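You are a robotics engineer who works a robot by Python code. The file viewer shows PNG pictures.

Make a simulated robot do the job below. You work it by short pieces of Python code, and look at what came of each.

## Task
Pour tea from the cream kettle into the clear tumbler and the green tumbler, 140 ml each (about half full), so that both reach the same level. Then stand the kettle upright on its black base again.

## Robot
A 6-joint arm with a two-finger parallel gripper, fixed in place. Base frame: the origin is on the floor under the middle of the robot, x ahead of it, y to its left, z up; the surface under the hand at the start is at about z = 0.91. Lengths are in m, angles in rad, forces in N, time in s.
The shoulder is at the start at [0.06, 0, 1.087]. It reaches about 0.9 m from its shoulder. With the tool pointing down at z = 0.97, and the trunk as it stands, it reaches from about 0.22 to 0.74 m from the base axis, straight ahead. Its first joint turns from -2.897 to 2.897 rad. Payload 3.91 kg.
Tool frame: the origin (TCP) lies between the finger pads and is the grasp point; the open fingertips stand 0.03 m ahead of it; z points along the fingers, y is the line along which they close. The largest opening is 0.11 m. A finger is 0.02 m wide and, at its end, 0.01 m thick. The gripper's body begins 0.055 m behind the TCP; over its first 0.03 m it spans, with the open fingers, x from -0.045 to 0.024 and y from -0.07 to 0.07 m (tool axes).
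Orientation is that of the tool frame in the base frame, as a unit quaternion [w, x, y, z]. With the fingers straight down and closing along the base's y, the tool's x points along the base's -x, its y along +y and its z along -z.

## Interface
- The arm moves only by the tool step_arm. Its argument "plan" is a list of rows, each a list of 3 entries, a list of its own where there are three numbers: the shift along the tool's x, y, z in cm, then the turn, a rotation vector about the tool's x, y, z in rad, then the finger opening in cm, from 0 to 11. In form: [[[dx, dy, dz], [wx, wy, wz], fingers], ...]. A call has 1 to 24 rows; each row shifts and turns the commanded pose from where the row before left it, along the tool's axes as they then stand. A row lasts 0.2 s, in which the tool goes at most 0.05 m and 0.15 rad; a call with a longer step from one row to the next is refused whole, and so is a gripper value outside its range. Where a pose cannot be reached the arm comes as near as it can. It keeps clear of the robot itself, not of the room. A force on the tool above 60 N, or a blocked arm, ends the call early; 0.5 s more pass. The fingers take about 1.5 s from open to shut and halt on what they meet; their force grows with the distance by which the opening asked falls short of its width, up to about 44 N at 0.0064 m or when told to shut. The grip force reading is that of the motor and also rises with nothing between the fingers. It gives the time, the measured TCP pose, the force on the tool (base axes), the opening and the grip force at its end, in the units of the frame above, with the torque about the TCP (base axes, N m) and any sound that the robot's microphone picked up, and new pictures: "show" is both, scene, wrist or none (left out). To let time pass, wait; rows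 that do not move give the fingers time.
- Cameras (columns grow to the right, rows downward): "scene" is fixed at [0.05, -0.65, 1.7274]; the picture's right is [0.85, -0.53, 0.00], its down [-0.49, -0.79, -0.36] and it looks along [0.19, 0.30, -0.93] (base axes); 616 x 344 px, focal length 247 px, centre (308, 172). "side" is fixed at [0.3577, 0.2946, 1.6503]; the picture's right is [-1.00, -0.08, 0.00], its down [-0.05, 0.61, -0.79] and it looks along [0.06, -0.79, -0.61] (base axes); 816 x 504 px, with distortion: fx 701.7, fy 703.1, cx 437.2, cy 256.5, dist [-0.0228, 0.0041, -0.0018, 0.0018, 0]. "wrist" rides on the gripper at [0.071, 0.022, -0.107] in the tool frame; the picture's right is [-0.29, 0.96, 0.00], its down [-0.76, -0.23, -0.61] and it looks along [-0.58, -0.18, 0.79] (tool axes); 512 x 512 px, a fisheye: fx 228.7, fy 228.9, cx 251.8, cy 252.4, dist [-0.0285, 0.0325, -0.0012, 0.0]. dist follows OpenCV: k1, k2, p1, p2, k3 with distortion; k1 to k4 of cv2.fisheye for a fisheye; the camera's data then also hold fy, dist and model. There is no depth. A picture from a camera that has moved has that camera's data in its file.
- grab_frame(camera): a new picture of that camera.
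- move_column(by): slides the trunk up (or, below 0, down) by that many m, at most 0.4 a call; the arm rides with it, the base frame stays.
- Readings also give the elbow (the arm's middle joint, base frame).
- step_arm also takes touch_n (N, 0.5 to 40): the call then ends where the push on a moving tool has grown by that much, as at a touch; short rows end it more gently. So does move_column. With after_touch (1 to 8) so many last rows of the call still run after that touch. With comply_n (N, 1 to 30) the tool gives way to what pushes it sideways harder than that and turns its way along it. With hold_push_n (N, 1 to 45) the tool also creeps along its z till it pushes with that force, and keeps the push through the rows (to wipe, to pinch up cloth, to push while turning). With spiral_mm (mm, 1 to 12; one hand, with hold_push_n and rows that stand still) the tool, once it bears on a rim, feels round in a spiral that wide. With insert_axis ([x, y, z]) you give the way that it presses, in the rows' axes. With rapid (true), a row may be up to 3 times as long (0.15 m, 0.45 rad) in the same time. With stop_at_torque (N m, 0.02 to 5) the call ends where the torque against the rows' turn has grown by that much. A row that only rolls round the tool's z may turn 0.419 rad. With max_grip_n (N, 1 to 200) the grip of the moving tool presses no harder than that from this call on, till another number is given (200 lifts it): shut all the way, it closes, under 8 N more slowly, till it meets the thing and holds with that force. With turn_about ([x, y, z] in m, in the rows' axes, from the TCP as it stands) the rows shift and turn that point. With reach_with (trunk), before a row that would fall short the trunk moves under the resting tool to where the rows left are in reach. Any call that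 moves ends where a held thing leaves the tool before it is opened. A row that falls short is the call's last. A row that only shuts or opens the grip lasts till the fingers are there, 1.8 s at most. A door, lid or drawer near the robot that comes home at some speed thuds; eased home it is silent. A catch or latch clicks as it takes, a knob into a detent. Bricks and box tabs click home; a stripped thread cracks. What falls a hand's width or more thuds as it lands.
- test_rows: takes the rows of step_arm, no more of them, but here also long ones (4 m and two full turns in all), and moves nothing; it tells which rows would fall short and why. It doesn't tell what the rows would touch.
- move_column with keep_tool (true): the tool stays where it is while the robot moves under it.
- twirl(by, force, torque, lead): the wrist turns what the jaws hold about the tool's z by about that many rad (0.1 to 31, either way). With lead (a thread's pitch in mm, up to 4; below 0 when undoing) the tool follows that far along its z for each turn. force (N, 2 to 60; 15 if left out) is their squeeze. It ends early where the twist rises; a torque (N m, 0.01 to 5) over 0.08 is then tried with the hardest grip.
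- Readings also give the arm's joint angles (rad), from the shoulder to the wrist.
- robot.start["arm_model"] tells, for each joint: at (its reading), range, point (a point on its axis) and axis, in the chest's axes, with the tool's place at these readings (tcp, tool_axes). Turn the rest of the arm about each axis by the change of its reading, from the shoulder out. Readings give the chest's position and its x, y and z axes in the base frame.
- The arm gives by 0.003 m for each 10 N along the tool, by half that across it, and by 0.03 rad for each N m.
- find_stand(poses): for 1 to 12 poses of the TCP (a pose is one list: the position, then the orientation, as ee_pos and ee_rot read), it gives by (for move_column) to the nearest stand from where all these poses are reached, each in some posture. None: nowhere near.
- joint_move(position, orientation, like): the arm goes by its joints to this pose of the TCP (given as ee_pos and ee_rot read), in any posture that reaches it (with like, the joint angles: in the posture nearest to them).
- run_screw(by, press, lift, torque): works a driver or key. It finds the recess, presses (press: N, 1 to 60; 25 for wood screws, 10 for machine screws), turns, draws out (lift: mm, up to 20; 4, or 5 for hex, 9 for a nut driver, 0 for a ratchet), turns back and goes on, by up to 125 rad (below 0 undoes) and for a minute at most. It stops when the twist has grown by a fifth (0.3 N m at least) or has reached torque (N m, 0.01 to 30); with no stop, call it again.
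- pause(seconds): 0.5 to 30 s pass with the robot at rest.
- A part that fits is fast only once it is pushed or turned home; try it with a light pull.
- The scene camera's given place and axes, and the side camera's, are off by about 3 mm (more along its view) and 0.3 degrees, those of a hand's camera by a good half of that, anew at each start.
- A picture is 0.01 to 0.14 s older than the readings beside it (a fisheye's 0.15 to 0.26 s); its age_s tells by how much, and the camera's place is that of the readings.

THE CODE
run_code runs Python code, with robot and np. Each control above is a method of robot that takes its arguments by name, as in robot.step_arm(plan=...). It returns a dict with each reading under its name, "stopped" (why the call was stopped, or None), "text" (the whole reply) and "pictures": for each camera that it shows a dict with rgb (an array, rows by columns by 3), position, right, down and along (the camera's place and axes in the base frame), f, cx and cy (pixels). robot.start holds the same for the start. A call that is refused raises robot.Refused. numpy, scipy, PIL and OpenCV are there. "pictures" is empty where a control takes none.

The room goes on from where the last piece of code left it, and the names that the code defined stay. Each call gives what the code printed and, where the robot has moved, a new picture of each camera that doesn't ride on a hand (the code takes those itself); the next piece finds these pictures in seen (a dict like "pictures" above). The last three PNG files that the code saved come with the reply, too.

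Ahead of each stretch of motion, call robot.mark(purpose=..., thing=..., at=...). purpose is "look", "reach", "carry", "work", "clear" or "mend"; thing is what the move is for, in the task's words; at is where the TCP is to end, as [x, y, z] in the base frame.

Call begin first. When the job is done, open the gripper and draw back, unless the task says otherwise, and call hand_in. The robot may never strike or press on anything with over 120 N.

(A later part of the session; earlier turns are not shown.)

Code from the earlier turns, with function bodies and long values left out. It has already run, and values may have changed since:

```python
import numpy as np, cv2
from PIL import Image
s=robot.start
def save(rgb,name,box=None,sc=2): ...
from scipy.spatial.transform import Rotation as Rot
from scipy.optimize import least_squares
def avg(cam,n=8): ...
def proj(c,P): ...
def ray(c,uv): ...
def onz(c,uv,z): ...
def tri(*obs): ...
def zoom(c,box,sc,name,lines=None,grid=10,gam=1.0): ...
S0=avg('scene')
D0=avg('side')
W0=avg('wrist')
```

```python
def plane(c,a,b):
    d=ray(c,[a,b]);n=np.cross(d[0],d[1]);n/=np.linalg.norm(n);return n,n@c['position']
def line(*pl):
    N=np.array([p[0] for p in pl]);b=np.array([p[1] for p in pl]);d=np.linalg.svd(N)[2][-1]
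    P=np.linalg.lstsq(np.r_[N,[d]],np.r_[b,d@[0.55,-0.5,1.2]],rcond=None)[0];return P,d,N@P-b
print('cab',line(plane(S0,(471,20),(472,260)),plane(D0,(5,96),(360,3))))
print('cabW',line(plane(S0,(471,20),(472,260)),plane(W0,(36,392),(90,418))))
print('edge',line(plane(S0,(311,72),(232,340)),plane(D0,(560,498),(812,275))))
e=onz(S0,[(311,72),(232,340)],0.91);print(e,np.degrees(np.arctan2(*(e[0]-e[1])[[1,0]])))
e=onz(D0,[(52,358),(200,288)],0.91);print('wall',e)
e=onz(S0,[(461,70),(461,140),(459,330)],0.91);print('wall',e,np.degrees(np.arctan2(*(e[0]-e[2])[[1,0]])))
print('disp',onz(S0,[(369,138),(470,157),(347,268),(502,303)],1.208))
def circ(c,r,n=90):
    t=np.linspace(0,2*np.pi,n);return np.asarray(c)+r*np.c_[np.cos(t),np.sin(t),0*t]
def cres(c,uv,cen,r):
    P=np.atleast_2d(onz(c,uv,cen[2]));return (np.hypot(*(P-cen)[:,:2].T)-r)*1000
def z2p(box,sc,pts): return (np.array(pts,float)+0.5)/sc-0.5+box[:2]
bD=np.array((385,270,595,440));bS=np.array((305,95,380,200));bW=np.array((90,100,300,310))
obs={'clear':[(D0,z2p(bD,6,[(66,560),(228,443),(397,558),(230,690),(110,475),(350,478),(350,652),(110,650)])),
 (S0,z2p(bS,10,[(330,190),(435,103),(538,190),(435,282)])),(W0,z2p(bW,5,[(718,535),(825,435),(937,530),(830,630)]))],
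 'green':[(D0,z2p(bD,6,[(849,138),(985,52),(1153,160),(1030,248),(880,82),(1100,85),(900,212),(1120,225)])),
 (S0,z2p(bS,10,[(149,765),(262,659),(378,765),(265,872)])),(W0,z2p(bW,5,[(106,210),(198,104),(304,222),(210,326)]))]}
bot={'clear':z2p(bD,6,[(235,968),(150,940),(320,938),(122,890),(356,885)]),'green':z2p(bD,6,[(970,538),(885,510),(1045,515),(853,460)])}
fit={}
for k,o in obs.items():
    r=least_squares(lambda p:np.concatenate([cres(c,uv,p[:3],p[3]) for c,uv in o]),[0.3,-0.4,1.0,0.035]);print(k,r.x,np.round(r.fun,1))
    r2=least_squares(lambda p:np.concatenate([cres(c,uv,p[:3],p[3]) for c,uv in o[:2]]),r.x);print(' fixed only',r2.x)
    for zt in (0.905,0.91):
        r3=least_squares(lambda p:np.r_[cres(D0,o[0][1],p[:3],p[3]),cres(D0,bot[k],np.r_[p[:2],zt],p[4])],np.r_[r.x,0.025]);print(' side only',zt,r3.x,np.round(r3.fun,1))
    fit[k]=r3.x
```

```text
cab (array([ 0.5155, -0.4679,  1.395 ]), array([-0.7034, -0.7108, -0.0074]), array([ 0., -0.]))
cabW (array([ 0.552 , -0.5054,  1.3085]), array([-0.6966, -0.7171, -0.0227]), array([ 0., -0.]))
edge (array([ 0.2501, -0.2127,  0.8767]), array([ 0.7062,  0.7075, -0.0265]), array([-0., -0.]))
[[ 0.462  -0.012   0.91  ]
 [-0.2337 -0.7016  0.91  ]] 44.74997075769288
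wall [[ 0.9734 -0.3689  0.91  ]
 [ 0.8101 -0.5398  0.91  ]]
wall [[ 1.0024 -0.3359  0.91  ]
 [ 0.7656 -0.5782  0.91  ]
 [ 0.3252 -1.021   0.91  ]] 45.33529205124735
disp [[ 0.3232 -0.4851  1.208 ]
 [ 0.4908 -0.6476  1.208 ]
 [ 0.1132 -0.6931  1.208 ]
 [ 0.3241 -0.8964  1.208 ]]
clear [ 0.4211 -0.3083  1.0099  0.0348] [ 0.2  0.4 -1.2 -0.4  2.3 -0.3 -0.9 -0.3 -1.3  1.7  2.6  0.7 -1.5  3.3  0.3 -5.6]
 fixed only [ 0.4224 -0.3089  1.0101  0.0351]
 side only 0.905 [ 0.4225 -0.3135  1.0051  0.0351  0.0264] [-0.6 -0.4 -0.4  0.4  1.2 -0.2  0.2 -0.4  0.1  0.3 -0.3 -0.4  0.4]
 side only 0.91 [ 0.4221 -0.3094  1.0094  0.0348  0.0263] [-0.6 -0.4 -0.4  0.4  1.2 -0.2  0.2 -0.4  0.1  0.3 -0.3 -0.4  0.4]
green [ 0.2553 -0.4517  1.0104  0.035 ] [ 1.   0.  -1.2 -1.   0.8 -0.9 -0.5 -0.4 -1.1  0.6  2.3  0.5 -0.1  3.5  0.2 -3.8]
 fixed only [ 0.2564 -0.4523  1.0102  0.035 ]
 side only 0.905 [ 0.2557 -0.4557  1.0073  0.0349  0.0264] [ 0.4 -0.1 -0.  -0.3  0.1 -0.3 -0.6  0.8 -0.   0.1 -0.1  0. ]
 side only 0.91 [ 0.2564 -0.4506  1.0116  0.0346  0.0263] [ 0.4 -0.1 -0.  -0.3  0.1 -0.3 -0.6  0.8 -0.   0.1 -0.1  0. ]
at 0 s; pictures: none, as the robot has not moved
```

```python
AM=s['arm_model']
Rc=Rot.from_euler('z',-45,degrees=True).as_matrix()   # counter frame -> base
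B=lambda P:np.asarray(P,float)@Rc.T
C=lambda P:np.asarray(P,float)@Rc
JI=[0,1,3,4,5,6]
def fk(q,cz=1.0869):
    R=np.eye(3);t=np.array([0.0001,0,cz]);pts=[];axs=[]
    for k,i in enumerate(JI):
        a=np.array(AM['axis'][i]);p=np.array(AM['point'][i])
        pts.append(R@p+t);axs.append(R@a)
        Ri=Rot.from_rotvec(a/np.linalg.norm(a)*(q[k]-AM['at'][i])).as_matrix()
        t=t+R@(p-Ri@p);R=R@Ri
    return R@AM['tcp']+t,R@np.array(AM['tool_axes']).T,np.array(pts),np.array(axs)
q0=np.array(AM['at'])[JI];RNG=np.array(AM['range'])[JI]
def ik(p,R,q=q0,cz=1.0869):
    q=np.array(q,float)
    for it in range(100):
        P,Rr,pts,axs=fk(q,cz)
        e=np.r_[p-P,Rot.from_matrix(R@Rr.T).as_rotvec()*0.3]
        if np.linalg.norm(e)<1e-5:break
        J=np.r_[np.cross(axs,P-pts).T,axs.T*0.3]
        d=J.T@np.linalg.solve(J@J.T+1e-5*np.eye(6),e);q+=d*min(1,0.3/np.abs(d).max())
    return q,np.linalg.norm(e)
def onX(c,uv,X):
    d=C(ray(c,uv));o=C(c['position']);return (o+d*((X-o[0])/d[:,0])[:,None]).squeeze()
print('tall',C(tri((D0,(665,230)),(S0,(301.5,221)))[0]),tri((D0,(665,230)),(S0,(301.5,221)))[1])
print('cab underside',onX(W0,[(36,392),(60,405),(88,417)],0.95))
print('cab handle',onX(S0,[(447,22)],0.665),onX(S0,[(500,7)],0.695))
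print('toaster',C(onz(S0,[(380,58),(430,67)],0.915)))
# handle outline in the kettle's plane
for n,P in dict(knob=[0.653,-0.4085,1.1487],spout=[0.6987,-0.3579,1.1234],a=[0.5945,-0.4602,1.1105],b=[0.5623,-0.4966,1.0975],c=[0.5591,-0.4986,0.9815]).items():print(n,C(P))
bK=np.array((185,185,385,405));bK2=np.array((370,55,470,155))
cl=z2p(bK,5,[(605,188),(660,158),(715,137),(755,147),(778,185),(795,300),(811,420),(800,470),(765,515),(712,555)])
print(onX(D0,cl,0.748))
base_top=[(D0,z2p(bK,5,[(161,825),(200,910),(300,975),(430,992),(560,968),(680,905),(783,745),(770,675)])),(S0,z2p(bK2,10,[(240,490),(185,560),(162,630)]))]
base_bot=[(D0,z2p(bK,5,[(200,945),(300,1022),(430,1044),(560,1020),(680,955),(760,870)])),(S0,z2p(bK2,10,[(150,650),(200,780),(300,860),(380,886)]))]
r=least_squares(lambda p:np.concatenate([cres(c,uv,p[:3],p[3]) for c,uv in base_top]+[cres(c,uv,np.r_[p[:2],0.911],p[3]) for c,uv in base_bot]),[0.636,-0.42,0.93,0.09]);print('base',r.x,C(r.x[:3]),np.round(r.fun,1))
lid=[(D0,z2p(bK,5,[(155,205),(250,125),(400,93),(520,115),(600,190),(570,275),(480,345),(360,372)])),(S0,z2p(bK2,10,[(520,167),(450,280),(500,380),(600,455),(740,450),(820,400),(850,320),(810,225)]))]
r=least_squares(lambda p:np.concatenate([cres(c,uv,p[:3],p[3]) for c,uv in lid]),[0.636,-0.42,1.12,0.06]);print('lid',r.x,C(r.x[:3]),np.round(r.fun,1))
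# gripper's outline in the plane of the near finger
for n,uv,y in [('tip',(495,304),-0.2884+0.062),('fingertop',(498,249),-0.2884+0.07),('carriage',(499,238),-0.2884+0.07),('cam',(614,155),-0.266),('cam',(590,173),-0.266),('cam',(597,138),-0.266),('w',(466,105),-0.288),('w',(545,112),-0.288),('box',(455,196),-0.27),('box',(457,152),-0.305)]:
    d=ray(D0,uv)[0];P=D0['position']+d*(y-D0['position'][1])/d[1];print(n,(P-s['ee_pos'])*[-1,1,-1])
print('hub',tri((D0,(478,58)),({'position':np.array([0.3388,-0.2876,1.426]),'right':np.array([0,0,1.]),'down':np.array([0.6962,-0.7178,0]),'along':np.array([0.7178,0.6962,0]),'f':1,'cx':0,'cy':0},(0,0))))
```

```text
tall [ 0.4524 -0.318   1.0622] [array([-0.,  0.]), array([-0., -0.])]
cab underside [[ 0.95   -0.2177  1.2922]
 [ 0.95   -0.1551  1.2945]
 [ 0.95   -0.0876  1.2947]]
cab handle [0.665  0.0914 1.3666] [ 0.695  -0.0012  1.4667]
toaster [[0.6061 0.4541 0.915 ]
 [0.8166 0.4527 0.915 ]]
knob [0.7506 0.1729 1.1487]
spout [0.7471 0.241  1.1234]
a [0.7458 0.095  1.1105]
b [0.7488 0.0465 1.0975]
c [0.7479 0.0428 0.9815]
[[0.748  0.0926 1.106 ]
 [0.748  0.0748 1.1078]
 [0.748  0.0571 1.1068]
 [0.748  0.0448 1.098 ]
 [0.748  0.0387 1.0823]
 [0.748  0.037  1.0411]
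 [0.748  0.0357 0.9959]
 [0.748  0.0413 0.9796]
 [0.748  0.055  0.9696]
 [0.748  0.0745 0.9648]]
base [ 0.6442 -0.4169  0.9321  0.0881] [0.7503 0.1607 0.9321] [-0.1 -0.6  0.2  0.3  0.2  0.3  2.6  3.2  1.7 -0.9  1.5 -0.3  0.1  0.2 -0.9 -1.9 -0.1  0.  -2.9 -2.  -0.7]
lid [ 0.6441 -0.4157  1.1247  0.06  ] [0.7494 0.1615 1.1247] [-2.6  1.3  1.7 -0.1  0.4 -0.1  2.9  1.5 -1.8 -1.6 -2.5  1.9 -1.9 -1.5  0.5  1.7]
tip [-0.0017  0.062   0.0325]
fingertop [-0.0026  0.07   -0.0417]
carriage [-0.0024  0.07   -0.0542]
cam [ 0.0963  0.0224 -0.1167]
cam [ 0.0777  0.0224 -0.0972]
cam [ 0.079   0.0224 -0.1329]
w [-0.0378  0.0004 -0.1495]
w [ 0.0333  0.0004 -0.1453]
box [-0.0453  0.0184 -0.0636]
box [-0.0458 -0.0166 -0.0916]
hub (array([ 0.3672, -0.2597,  1.4256]), [array([-0.2, -0.6]), array([-0., -0.])])
at 0 s; pictures: none, as the robot has not moved
```

```python
zoom(D0,(0,0,200,120),5,'a.png',gam=0.8,grid=20)
zoom(S0,(420,0,616,344),4,'b.png',gam=1.2,grid=20)
zoom(W0,(0,340,512,512),3,'c.png',gam=1,grid=20)
print(onX(D0,[(5,96),(360,3)],0.95))
for X in (0.58,0.6,0.62,0.64,0.66):print(onX(S0,[(471.5,150)],X),onX(D0,[(0,8)],X))
```

```text
[[ 0.95    0.3541  1.2978]
 [ 0.95   -0.1573  1.295 ]]
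[ 0.58   -0.3341  1.5865] [0.58   0.3811 1.4988]
[ 0.6    -0.3128  1.5533] [0.6    0.3781 1.4931]
[ 0.62   -0.2916  1.5202] [0.62   0.3751 1.4875]
[ 0.64   -0.2704  1.487 ] [0.64   0.3721 1.4818]
[ 0.66   -0.2492  1.4539] [0.66   0.3691 1.4761]
at 0 s; pictures: a.png, b.png, c.png
```

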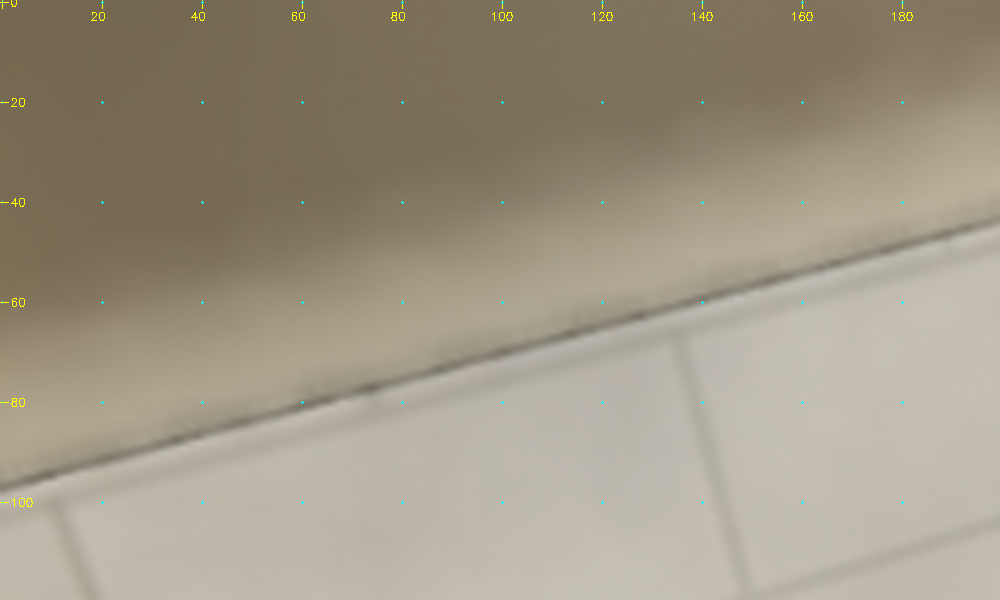

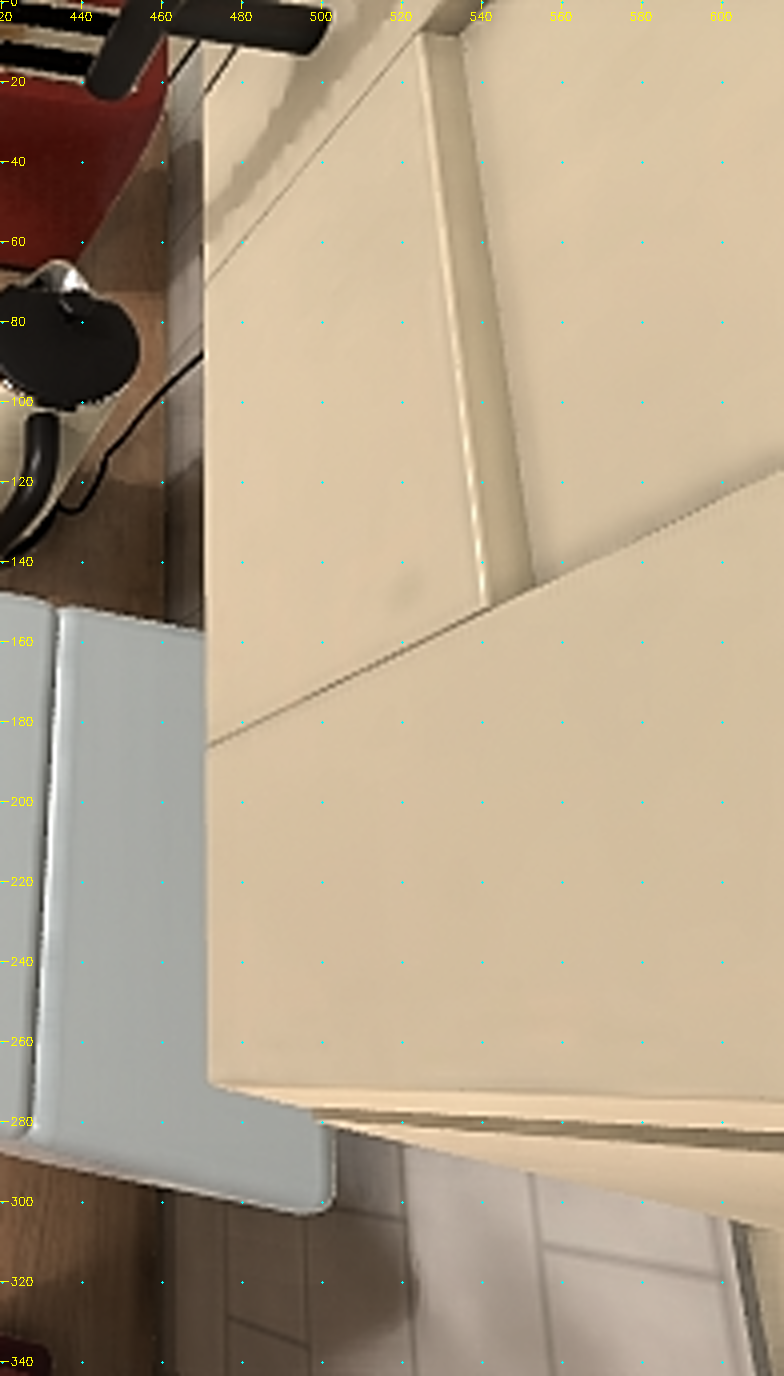

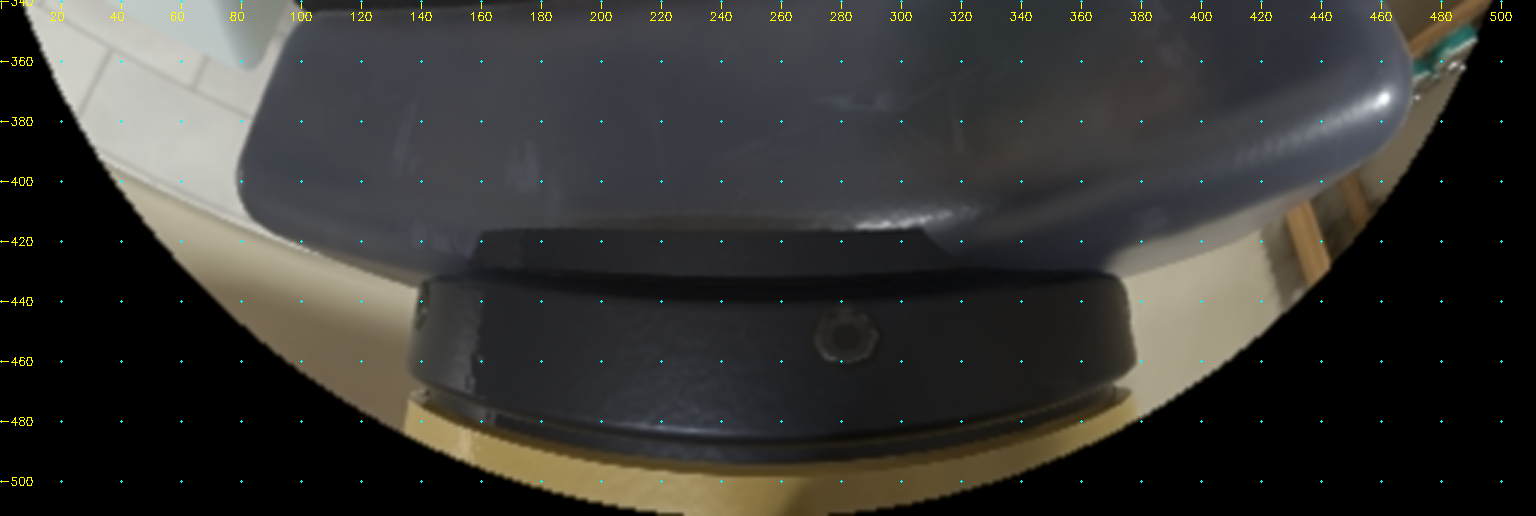

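```python
rad=np.radians
Rx=lambda a:Rot.from_euler('x',a,degrees=True).as_matrix()
Ry=lambda a:Rot.from_euler('y',a,degrees=True).as_matrix()
Rz=lambda a:Rot.from_euler('z',a,degrees=True).as_matrix()
K0=np.array([0.7497,0.161,0.932])   # kettle origin in the counter frame; y = spout
LIP=np.array([0,0.080,0.191])
def grasp(phi,rho,cross=(-0.097,0.176),deep=0.009):
    z=np.array([0,np.sin(rad(phi)),-np.cos(rad(phi))]);x=np.array([0,-np.cos(rad(phi)),-np.sin(rad(phi))])
    R=Ry(-rho)@np.c_[x,np.cross(z,x),z]
    return np.r_[0,cross]+R[:,2]*deep,R
def kpose(lip,head,tilt):
    R=Rz(head-90)@Rx(-tilt);return np.asarray(lip)-R@LIP,R
def tool(kp,g): return B(kp[0]+kp[1]@g[0]),Rc@kp[1]@g[1]
def dbox(P,lo,hi): return np.linalg.norm(np.maximum(np.maximum(lo-P,P-hi),0),axis=-1)
DISP=(np.array([0.568,-0.42,0.9]),np.array([0.87,-0.109,1.211]))
def cylpts(a,b,r0,r1=None,n=16,m=6):
    r1=r0 if r1 is None else r1
    d=(b-a)/np.linalg.norm(b-a);u=np.cross(d,[0.3,0.5,0.81]);u/=np.linalg.norm(u);v=np.cross(d,u);t=np.linspace(0,2*np.pi,n,endpoint=False)
    return np.concatenate([a+(b-a)*k+(r0+(r1-r0)*k)*(np.outer(np.cos(t),u)+np.outer(np.sin(t),v)) for k in np.linspace(0,1,m)])
def boxpts(lo,hi,n=5): return np.stack(np.meshgrid(*[np.linspace(a,b,n) for a,b in zip(lo,hi)]),-1).reshape(-1,3)
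HAND=np.r_[boxpts((-0.024,-0.075,-0.11),(0.024,0.075,-0.055)),boxpts((-0.046,-0.025,-0.1),(-0.02,0.025,-0.06)),boxpts((0.06,0.0,-0.135),(0.1,0.045,-0.095)),cylpts(np.array([0,0,-0.11]),np.array([0,0,-0.18]),0.04)]
def armpts(q,cz):
    P,R,pts,ax=fk(q,cz);w=pts[4]
    return C(np.r_[HAND@R.T+P,cylpts(w-ax[4]*0.042,w+ax[4]*0.042,0.032),cylpts(w-ax[3]*0.03,w-ax[3]*0.25,0.043,0.047,m=12)])
CL=C([0.4222,-0.3090,1.010]);GR=C([0.2562,-0.4520,1.010]);print(CL,GR)
for cz in (1.087,1.147):
  for phi,rho in [(41,10),(41,12),(41,14),(41,18),(43,14),(38,12)]:
    g=grasp(phi,rho);q,e=ik(*tool((K0,np.eye(3)),g),q=[0.9,1.0,0.5,0.6,1.5,0],cz=cz)
    ql,el=ik(*tool((K0+[0,0,0.025],np.eye(3)),g),q=q,cz=cz)
    print(cz,phi,rho,'grasp',q.round(2),round(e,4),'lift q3',ql[2].round(2),round(el,4),'clear',dbox(armpts(q,cz),*DISP).min().round(3))
    out=[]
    for T,h,t in [(CL,50,85),(GR,25,75),(GR,25,85),(GR,25,95)]:
        qq,e=ik(*tool(kpose(T+[-0.015*np.cos(rad(h)),-0.015*np.sin(rad(h)),0.025],h,t),g),q=[0.9,0.6,1,-0.5,1.7,0],cz=cz);out.append((qq[3:].round(2).tolist(),dbox(armpts(qq,cz),*DISP).min().round(3).item()))
    print('    ',out)
```

```text
[0.517 0.08  1.01 ] [ 0.5008 -0.1385  1.01  ]
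1.087 41 10 grasp [ 0.94  1.51 -0.36  0.76  1.86 -1.52] 0.0088 lift q3 -0.36 0.0155 clear 0.013
     [([-0.61, 2.02, -0.93], 0.139), ([-0.5, 1.85, -0.94], 0.058), ([-0.62, 2.03, -0.97], 0.03), ([-0.77, 2.2, -1.05], 0.003)]
1.087 41 12 grasp [ 0.94  1.43 -0.2   0.75  1.77 -1.6 ] 0.0048 lift q3 -0.2 0.0157 clear 0.015
     [([-0.62, 2.0, -0.95], 0.142), ([-0.52, 1.82, -0.96], 0.058), ([-0.63, 2.01, -0.99], 0.029), ([-0.77, 2.17, -1.07], 0.004)]
1.087 41 14 grasp [ 0.94  1.33  0.01  0.75  1.66 -1.69] 0.0 lift q3 -0.22 0.0092 clear 0.015
     [([-0.63, 1.97, -0.97], 0.144), ([-0.53, 1.8, -0.98], 0.058), ([-0.64, 1.98, -1.01], 0.029), ([-0.78, 2.15, -1.09], 0.005)]
1.087 41 18 grasp [ 0.95  1.23  0.22  0.75  1.54 -1.81] 0.0 lift q3 0.11 0.0 clear 0.015
     [([-0.65, 1.93, -1.01], 0.149), ([-0.55, 1.75, -1.01], 0.057), ([-0.67, 1.93, -1.05], 0.028), ([-0.8, 2.1, -1.12], 0.007)]
1.087 43 14 grasp [ 0.95  1.35 -0.02  0.78  1.68 -1.69] 0.0 lift q3 -0.43 0.0046 clear 0.01
     [([-0.6, 1.96, -0.97], 0.143), ([-0.5, 1.78, -0.98], 0.059), ([-0.62, 1.96, -1.01], 0.03), ([-0.75, 2.13, -1.08], 0.006)]
1.087 38 12 grasp [ 0.93  1.45 -0.27  0.71  1.79 -1.57] 0.0014 lift q3 -0.27 0.0121 clear 0.017
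     [([-0.66, 2.02, -0.96], 0.144), ([-0.55, 1.85, -0.95], 0.055), ([-0.67, 2.03, -0.99], 0.027), ([-0.82, 2.19, -1.08], 0.001)]
1.147 41 10 grasp [ 0.94  1.39  0.05  0.73  1.64 -1.72] 0.0 lift q3 -0.15 0.0 clear 0.015
     [([-0.57, 1.89, -0.84], 0.139), ([-0.49, 1.7, -0.86], 0.058), ([-0.58, 1.9, -0.87], 0.03), ([-0.7, 2.08, -0.92], 0.003)]
1.147 41 12 grasp [ 0.94  1.34  0.16  0.74  1.57 -1.78] 0.0 lift q3 0.07 0.0 clear 0.015
     [([-0.58, 1.86, -0.86], 0.142), ([-0.5, 1.68, -0.88], 0.058), ([-0.6, 1.87, -0.89], 0.029), ([-0.71, 2.06, -0.94], 0.004)]
1.147 41 14 grasp [ 0.94  1.31  0.24  0.74  1.52 -1.83] 0.0 lift q3 0.17 0.0 clear 0.015
     [([-0.6, 1.84, -0.88], 0.144), ([-0.52, 1.66, -0.89], 0.058), ([-0.61, 1.85, -0.91], 0.029), ([-0.72, 2.03, -0.96], 0.005)]
1.147 41 18 grasp [ 0.95  1.25  0.36  0.77  1.42 -1.93] 0.0 lift q3 0.31 0.0 clear 0.012
     [([-0.62, 1.8, -0.91], 0.149), ([-0.54, 1.61, -0.93], 0.057), ([-0.64, 1.8, -0.94], 0.028), ([-0.74, 1.99, -1.0], 0.007)]
1.147 43 14 grasp [ 0.95  1.32  0.22  0.78  1.53 -1.84] 0.0 lift q3 0.15 0.0 clear 0.009
     [([-0.57, 1.82, -0.88], 0.143), ([-0.49, 1.64, -0.9], 0.059), ([-0.59, 1.83, -0.91], 0.03), ([-0.69, 2.02, -0.96], 0.006)]
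1.147 38 12 grasp [ 0.93  1.32  0.18  0.69  1.55 -1.77] 0.0 lift q3 0.1 0.0 clear 0.017
     [([-0.62, 1.9, -0.86], 0.144), ([-0.54, 1.71, -0.87], 0.055), ([-0.63, 1.91, -0.89], 0.027), ([-0.75, 2.09, -0.95], 0.001)]
at 0 s; pictures: none, as the robot has not moved
```

```python
from scipy.spatial.transform import Slerp
def q2R(q): return Rot.from_quat(np.r_[q[1:],q[0]]).as_matrix()
def R2q(R): q=Rot.from_matrix(R).as_quat();return np.r_[q[3],q[:3]]
def pose(r): return np.array(r['ee_pos']),q2R(r['ee_rot'])
def rows(start,poses,fing):
    out=[];p,R=start;fing=np.broadcast_to(fing,len(poses))
    for (p2,R2),f in zip(poses,fing):
        out.append([(R.T@(p2-p)*100).tolist(),Rot.from_matrix(R.T@R2).as_rotvec().tolist(),float(f)]);p,R=p2,R2
    return out
ease=lambda t:t*t*(3-2*t)
def slerp(A,Bm,t): return A@Rot.from_rotvec(Rot.from_matrix(A.T@Bm).as_rotvec()*t).as_matrix()
def bez(P,t):
    P=[np.asarray(p,float) for p in P]
    while len(P)>1:P=[a+(b-a)*t for a,b in zip(P[:-1],P[1:])]
    return P[0]
def check(poses,q,cz):
    o=[]
    for p,R in poses:
        q,e=ik(p,R,q,cz);A=armpts(q,cz);o.append(np.r_[q,e,dbox(A,*DISP).min(),A[:,2].max()])
    return np.array(o)
G=grasp(40,15);PG=tool((K0,np.eye(3)),G)
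UP=B(Ry(-15)@[0,0,1.])
PRE=(PG[0]+UP*0.055+B([0,-0.004,0]),PG[1])
P0=pose(s)
path=[(bez([P0[0],PRE[0]+B([-0.05,0,0.05]),PRE[0]],ease(t)),slerp(P0[1],PRE[1],ease(t))) for t in np.linspace(0,1,15)[1:]]
print(check(path+[PG],q0,1.147).round(3))
print(np.array([C(p) for p,R in path]).round(3))
print(robot.test_rows(plan=rows(P0,path+[PG,(PG[0]+[0,0,0.025],PG[1])],7))['text'])
print(robot.find_stand(poses=[np.r_[p,R2q(R)].tolist() for p,R in [PRE,PG,(PG[0]+[0,0,0.025],PG[1]),tool(kpose(GR+[-0.013,-0.006,0.025],25,88),G)]]))
```

```text
[[ 0.803  0.3    1.419  0.007  1.414 -0.814  0.     0.128  1.507]
 [ 0.808  0.342  1.372  0.031  1.4   -0.857  0.     0.116  1.504]
 [ 0.817  0.404  1.299  0.071  1.383 -0.925  0.     0.104  1.499]
 [ 0.828  0.48   1.207  0.124  1.368 -1.013  0.     0.101  1.49 ]
 [ 0.842  0.567  1.102  0.19   1.357 -1.115  0.     0.102  1.478]
 [ 0.857  0.658  0.988  0.266  1.355 -1.228  0.     0.078  1.463]
 [ 0.874  0.751  0.871  0.348  1.364 -1.343  0.     0.062  1.445]
 [ 0.89   0.843  0.755  0.43   1.382 -1.455  0.     0.05   1.425]
 [ 0.906  0.931  0.644  0.509  1.41  -1.558  0.     0.039  1.406]
 [ 0.92   1.011  0.541  0.581  1.442 -1.647  0.     0.027  1.392]
 [ 0.932  1.081  0.451  0.642  1.475 -1.719  0.     0.016  1.379]
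 [ 0.942  1.136  0.379  0.689  1.505 -1.773  0.     0.013  1.368]
 [ 0.948  1.172  0.331  0.719  1.526 -1.806  0.     0.012  1.361]
 [ 0.95   1.185  0.314  0.73   1.534 -1.817  0.     0.011  1.358]
 [ 0.94   1.282  0.278  0.732  1.482 -1.852  0.     0.015  1.305]]
[[0.451 0.037 1.219]
 [0.47  0.039 1.218]
 [0.498 0.042 1.216]
 [0.533 0.046 1.212]
 [0.569 0.051 1.208]
 [0.605 0.055 1.202]
 [0.639 0.058 1.196]
 [0.668 0.061 1.188]
 [0.692 0.063 1.181]
 [0.71  0.065 1.173]
 [0.723 0.065 1.166]
 [0.731 0.066 1.16 ]
 [0.736 0.066 1.156]
 [0.737 0.066 1.154]]
every row is in reach
{'stopped': None, 'text': 'by: None', 'by': None, 'pictures': {}}
at 0 s; pictures: scene, side
```

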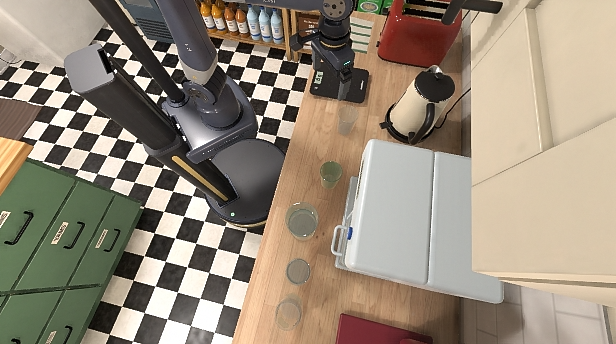

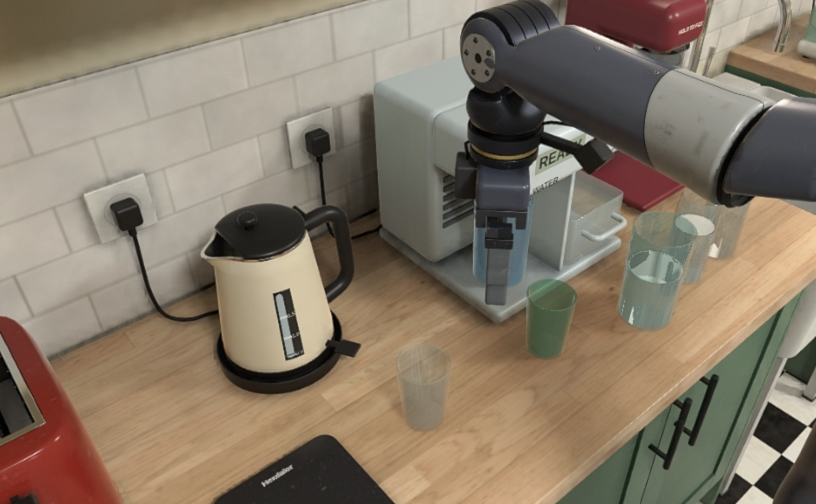

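```python
def lipat(T,h,back=0.015,up=0.025): return T+[-back*np.cos(rad(h)),-back*np.sin(rad(h)),up]
PRE=(PG[0]+UP*0.055+B([0,0.002,0]),PG[1])
tests=dict(pre=PRE,g=PG,lift=(PG[0]+[0,0,0.025],PG[1]),c0=tool(kpose(lipat(CL,50,up=0.15),50,0),G),c=tool(kpose(lipat(CL,50),50,82),G),g60=tool(kpose(lipat(GR,25,up=0.05),25,60),G),g80=tool(kpose(lipat(GR,25),25,80),G),g85=tool(kpose(lipat(GR,25),25,85),G),g90=tool(kpose(lipat(GR,25),25,90),G),g95=tool(kpose(lipat(GR,25),25,95),G))
for k,(p,R) in tests.items(): print(k,robot.find_stand(poses=[np.r_[p,R2q(R)].tolist()])['text'])
print(robot.test_rows(plan=rows(P0,list(tests.values()),7))['text'])
```

```text
pre by: None
g by: None
lift by: None
c0 by: 0.0
c by: 0.0
g60 by: 0.0
g80 by: 0.0
g85 by: 0.0
g90 by: None
g95 by: None
would fall short: row 3, 9, 10 (row 3: joint 3 at its end (1 is at the shoulder); short by 0.011 m and 0.0 rad; no clear posture reaches the last pose from here; it does with the tool turned by [-0.157, 0.0, 0.209] rad about the base axes; with reach_with the robot looks for a place from which the rows are in reach)
at 0 s; pictures: scene, side
```

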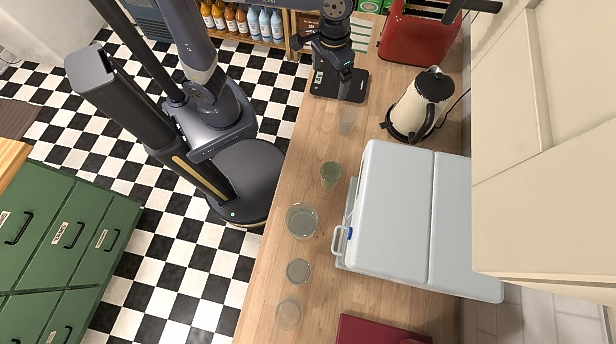

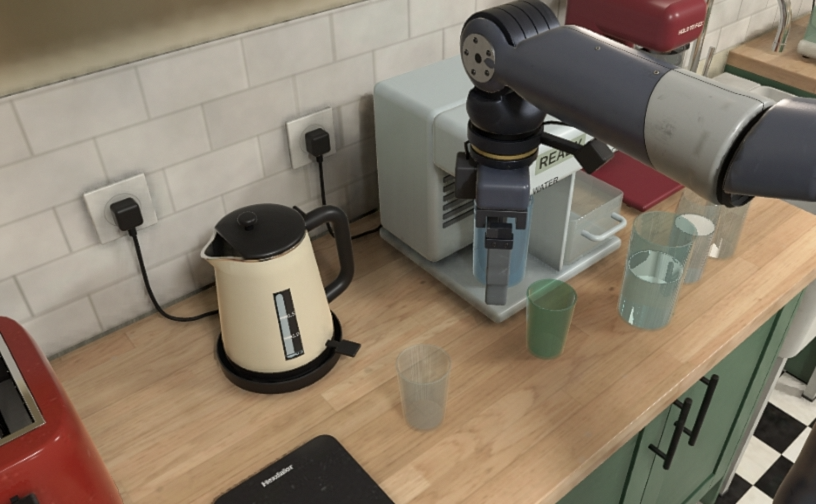

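```python
robot.mark(purpose='reach',thing='cream kettle',at=PG[0].tolist())
r=robot.move_column(by=0.06,keep_tool=True);print(r['text'])
P0=pose(r)
print(robot.test_rows(plan=rows(P0,list(tests.values()),7))['text'])
for k,(p,R) in tests.items(): print(k,robot.find_stand(poses=[np.r_[p,R2q(R)].tolist()])['text'])
for rho in (11,13,15):
    p,R=tool((K0,np.eye(3)),grasp(40,rho))
    print(rho,robot.test_rows(plan=rows(P0,[(p+UP*0.055,R),(p,R),(p+[0,0,0.025],R)],7))['text'])
```

```text
clock: 1.6
ee_pos: [0.3394, -0.2884, 1.2194]
ee_rot: [0.0, 0.001, 1.0, -0.001]
ft_force: [0.1, 0.0, -0.3]
wrist_torque: [-0.01, -0.01, 0.01]
grip_width: 0.1101
finger_force: 0.0
joint angles: [0.801, 0.283, 0.0, 1.429, 0.0, 1.429, -0.799]
elbow: [0.1146, -0.0508, 1.5065]
trunk travel left (down, up): [-0.587, 0.003]
chest position: [0.0008, 0.0005, 1.1431]
chest axes: [[1.0, 0.0, -0.0003], [0.0, 1.0, 0.0001], [0.0003, -0.0001, 1.0]]
would fall short: row 10 (row 10: joint 5 at its end (1 is at the shoulder); short by 0.004 m and 0.017 rad; no clear posture reaches the last pose from here; it does with the tool turned by [-0.157, 0.0, 0.209] rad about the base axes; with reach_with the robot looks for a place from which the rows are in reach)
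pre by: None
g by: None
lift by: None
c0 by: 0.0
c by: 0.0
g60 by: 0.0
g80 by: 0.0
g85 by: 0.0
g90 by: 0.0
g95 by: None
11 every row is in reach
13 every row is in reach
15 every row is in reach
at 2 s; pictures: scene, side
```

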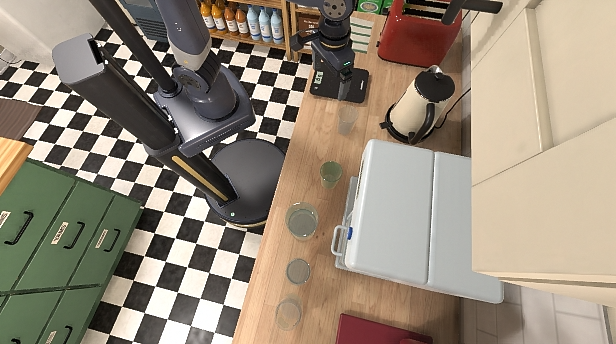

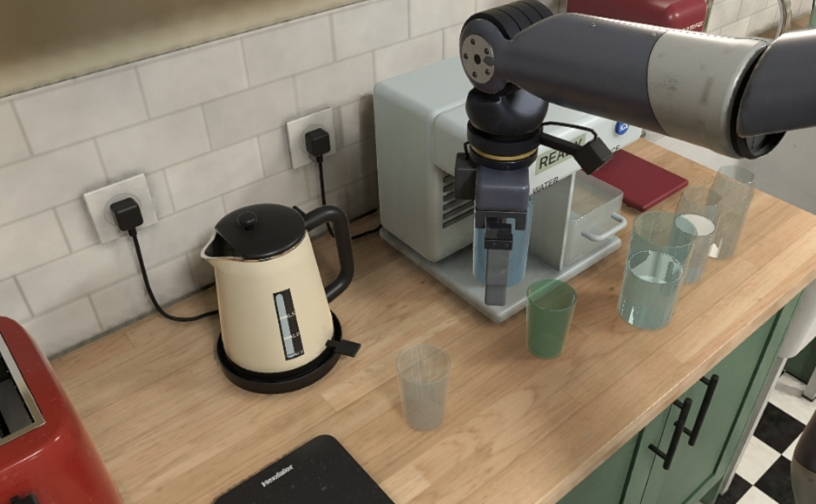

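```python
CZ=1.145
G=grasp(40,14);PG=tool((K0,np.eye(3)),G);UP=B(Ry(-14)@[0,0,1.])
PRE=(PG[0]+UP*0.055+B([0,0.003,0]),PG[1])
path=[(bez([P0[0],PRE[0]+B([-0.04,0.015,0.06]),PRE[0]],ease(t)),slerp(P0[1],PRE[1],ease(t))) for t in np.linspace(0,1,16)[1:]]
print(check(path,q0,CZ)[:,-2].round(3))
r=robot.step_arm(plan=rows(P0,path,np.linspace(10.6,6,15)),show='none');print(r['text'])
def err(r,P): p,R=pose(r);return C(p-P[0])*1000,np.degrees(C(Rot.from_matrix(R@P[1].T).as_rotvec()))
print(err(r,PRE))
S1=avg('scene',4);D1=avg('side',4);W1=avg('wrist');r1=r
HL=np.array([(0,y,z-0.932) for y,z in [(-0.06,1.105),(-0.068,1.106),(-0.086,1.108),(-0.104,1.107),(-0.116,1.098),(-0.122,1.082),(-0.124,1.041),(-0.125,0.996),(-0.12,0.98),(-0.106,0.97),(-0.087,0.965)]])
def kl(kp): return [B(kp[0]+L@kp[1].T) for L in [HL,circ((0,0,0.193),0.06),circ((0,0,0.012),0.079),np.array([[0,0,0.193],LIP])]]
KL=kl((K0,np.eye(3)))+[B(circ(K0,0.088))]
zoom(W1,(0,0,512,512),2,'a.png',lines=KL,grid=0)
zoom(W1,(130,90,380,320),5,'b.png',lines=KL,gam=0.7)
zoom(D1,(185,0,585,400),3,'c.png',grid=0,gam=0.8)
```

```text
[0.128 0.119 0.11  0.108 0.111 0.097 0.081 0.069 0.059 0.048 0.035 0.025 0.021 0.019 0.018]
clock: 5.0
ee_pos: [0.5735, -0.4724, 1.1554]
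ee_rot: [0.358, -0.394, 0.846, 0.025]
ft_force: [0.4, 0.4, 0.2]
wrist_torque: [0.0, 0.0, 0.01]
grip_width: 0.0601
finger_force: 0.0
joint angles: [0.939, 1.197, 0.0, 0.278, 0.726, 1.557, -1.778]
elbow: [0.2513, -0.2633, 1.3089]
joints allow a turn about the tool's z of: [4.712, -1.222]
trunk travel left (down, up): [-0.587, 0.003]
chest position: [0.0011, -0.0004, 1.1442]
chest axes: [[1.0, 0.0, -0.0008], [0.0, 1.0, 0.0009], [0.0008, -0.0009, 1.0]]
(array([ 1.5008, -1.2966,  0.7233]), array([ 0.1181,  0.1212, -0.1156]))
at 5 s; pictures: scene, side, a.png, b.png, c.png
```

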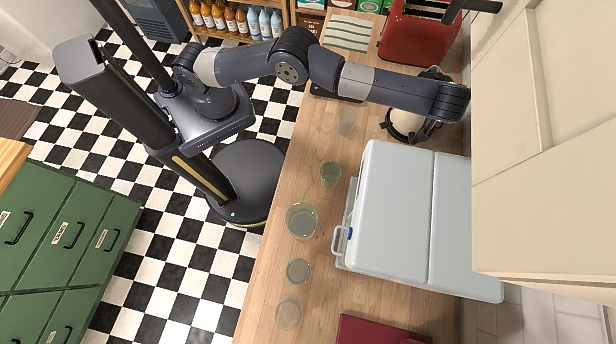

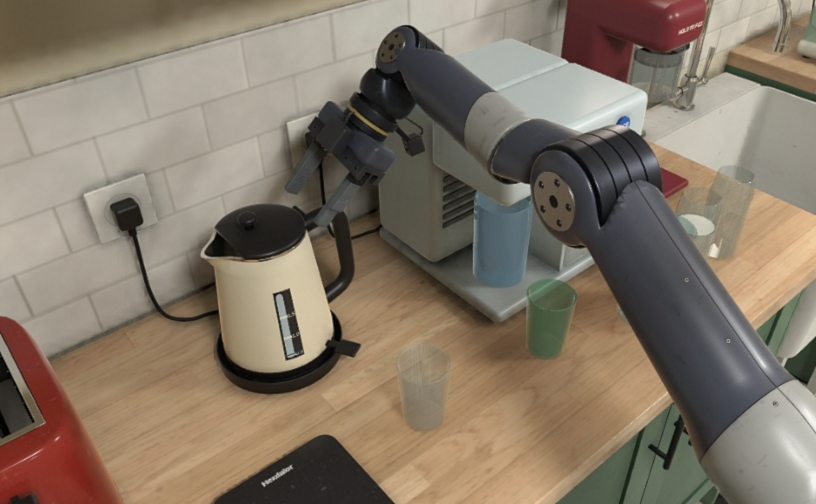

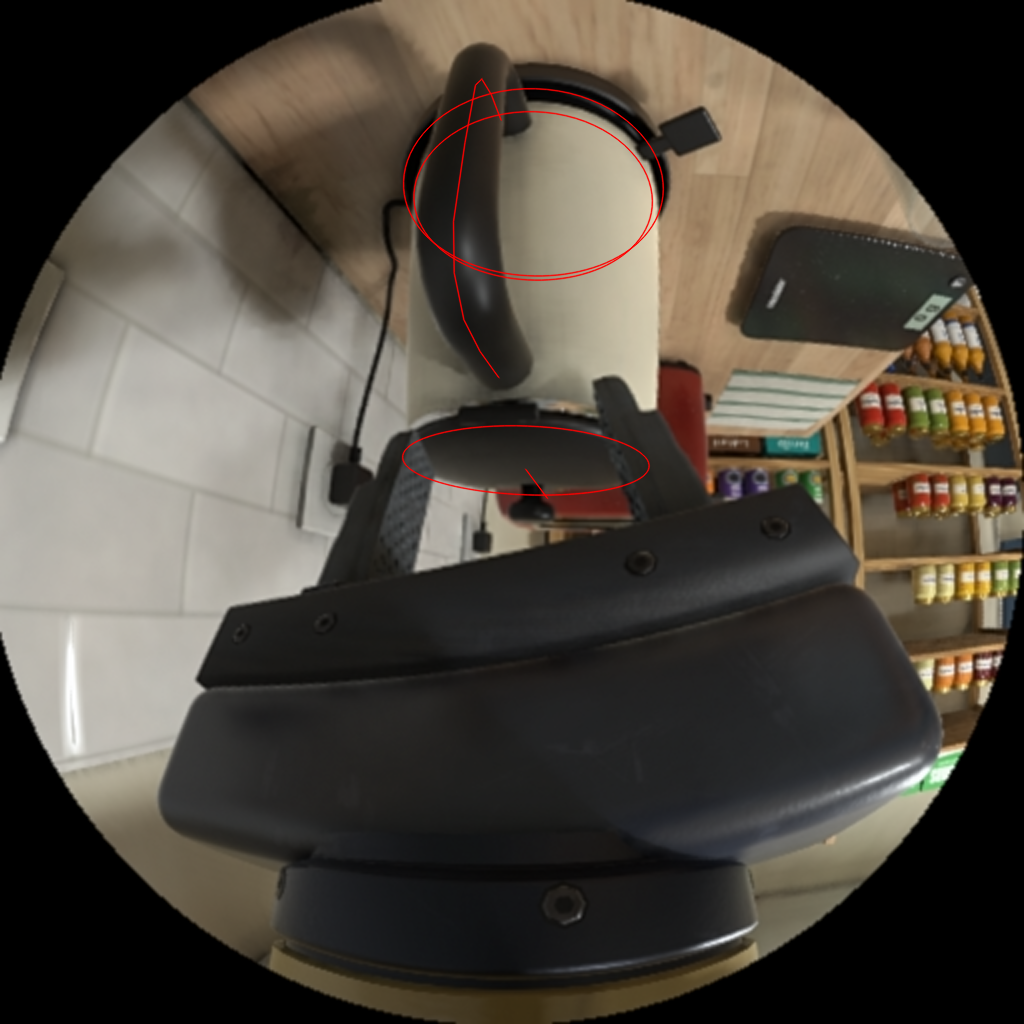

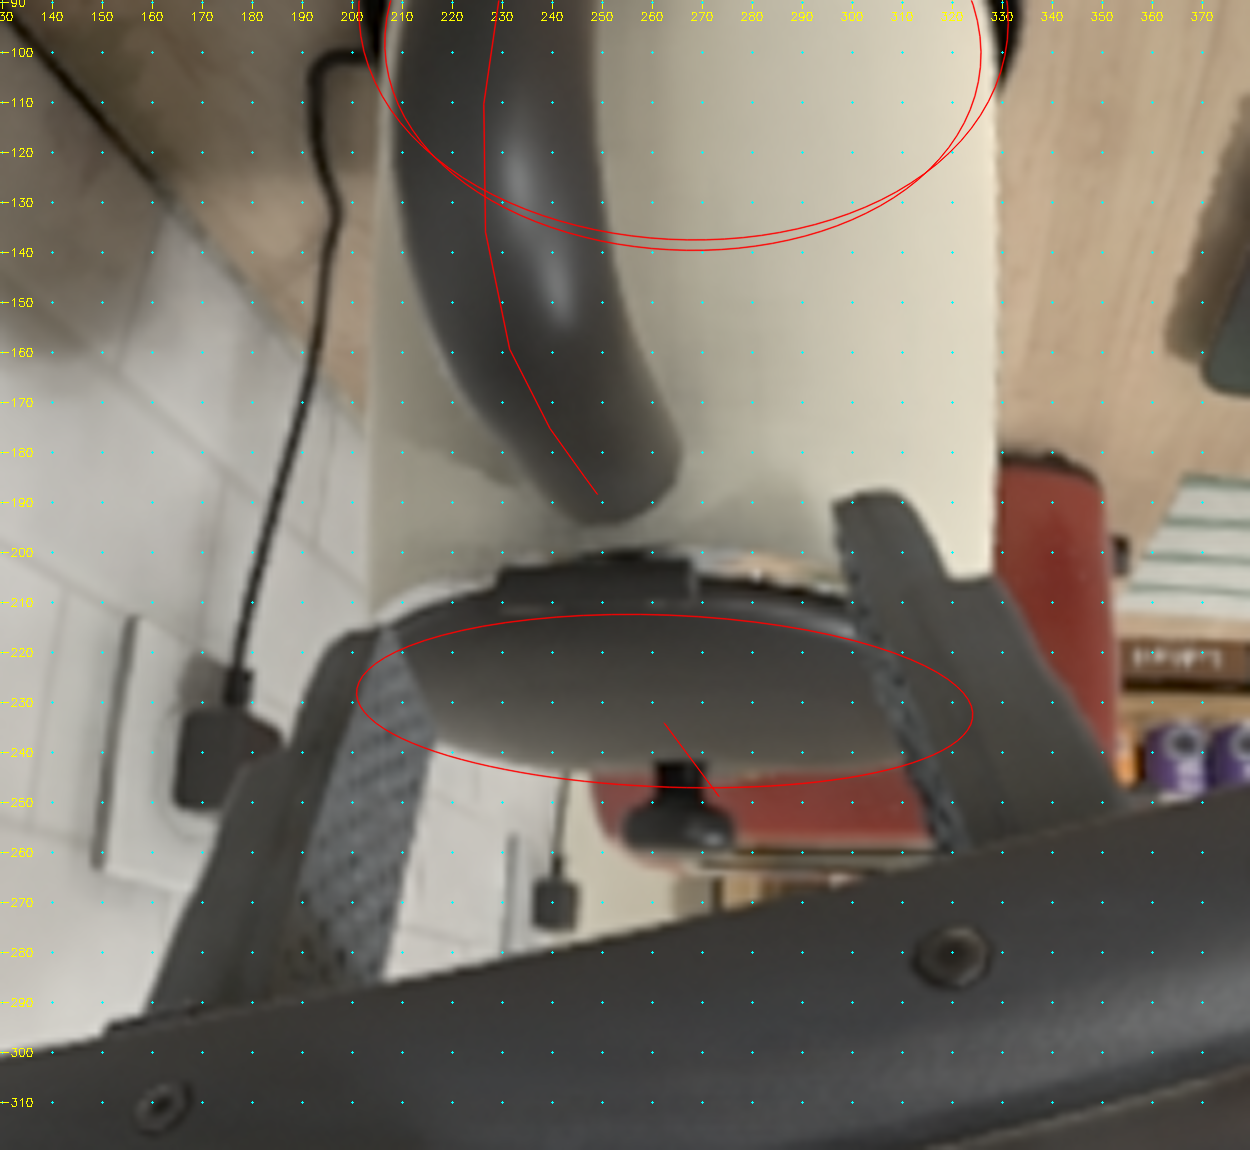

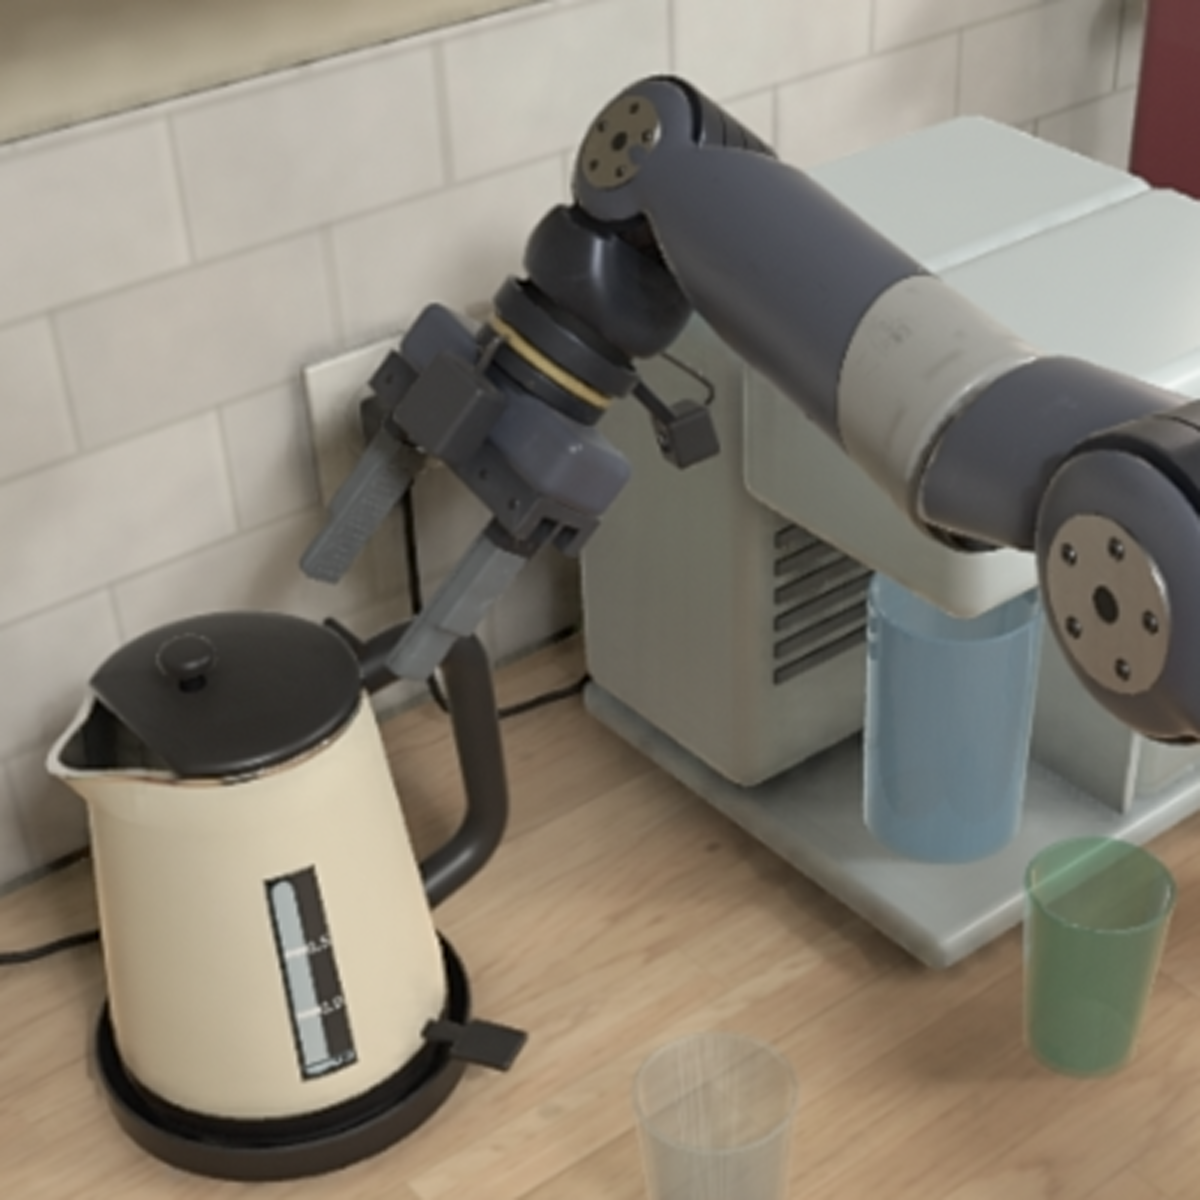

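```python
zoom(W1,(185,10,385,270),5,'a.png',gam=0.6)
def fingers(P,w):
    o=[]
    for sg in(-1,1):
        o.append(P[0]+np.array([[0.01,sg*w/2,-0.04],[0.01,sg*w/2,0.03],[-0.01,sg*w/2,0.03],[-0.01,sg*w/2,-0.04]])@P[1].T)
    return o
zoom(D1,(265,130,375,240),10,'b.png',gam=0.7,lines=fingers(pose(r1),0.06))
zoom(W1,(150,170,370,310),5,'c.png',gam=0.6,lines=fingers(pose(r1),0.06))
qq=np.array(r1['joint angles'])[JI];P,R,pts,ax=fk(qq,r1['chest position'][2]);print(P,pose(r1)[0])
w=pose(r1)[0]-pose(r1)[1][:,2]*0.205
print(proj(D1,w+ax[4]*0.04),z2p(np.array((185,0,0,0)),3,[(619,141)]))
print(proj(D1,np.array(r1['elbow'])+ax[2]*0.05),proj(D1,np.array(r1['elbow'])+ax[2]*0.06),z2p(np.array((185,0,0,0)),3,[(1105,605)]))
```

```text
[ 0.5729 -0.4704  1.1554] [ 0.5735 -0.4724  1.1554]
[[391.3884  43.9737]] [[391.      46.6667]]
[[557.6359 198.5266]] [[548.781  201.8255]] [[553.     201.3333]]
at 5 s; pictures: a.png, b.png, c.png
```

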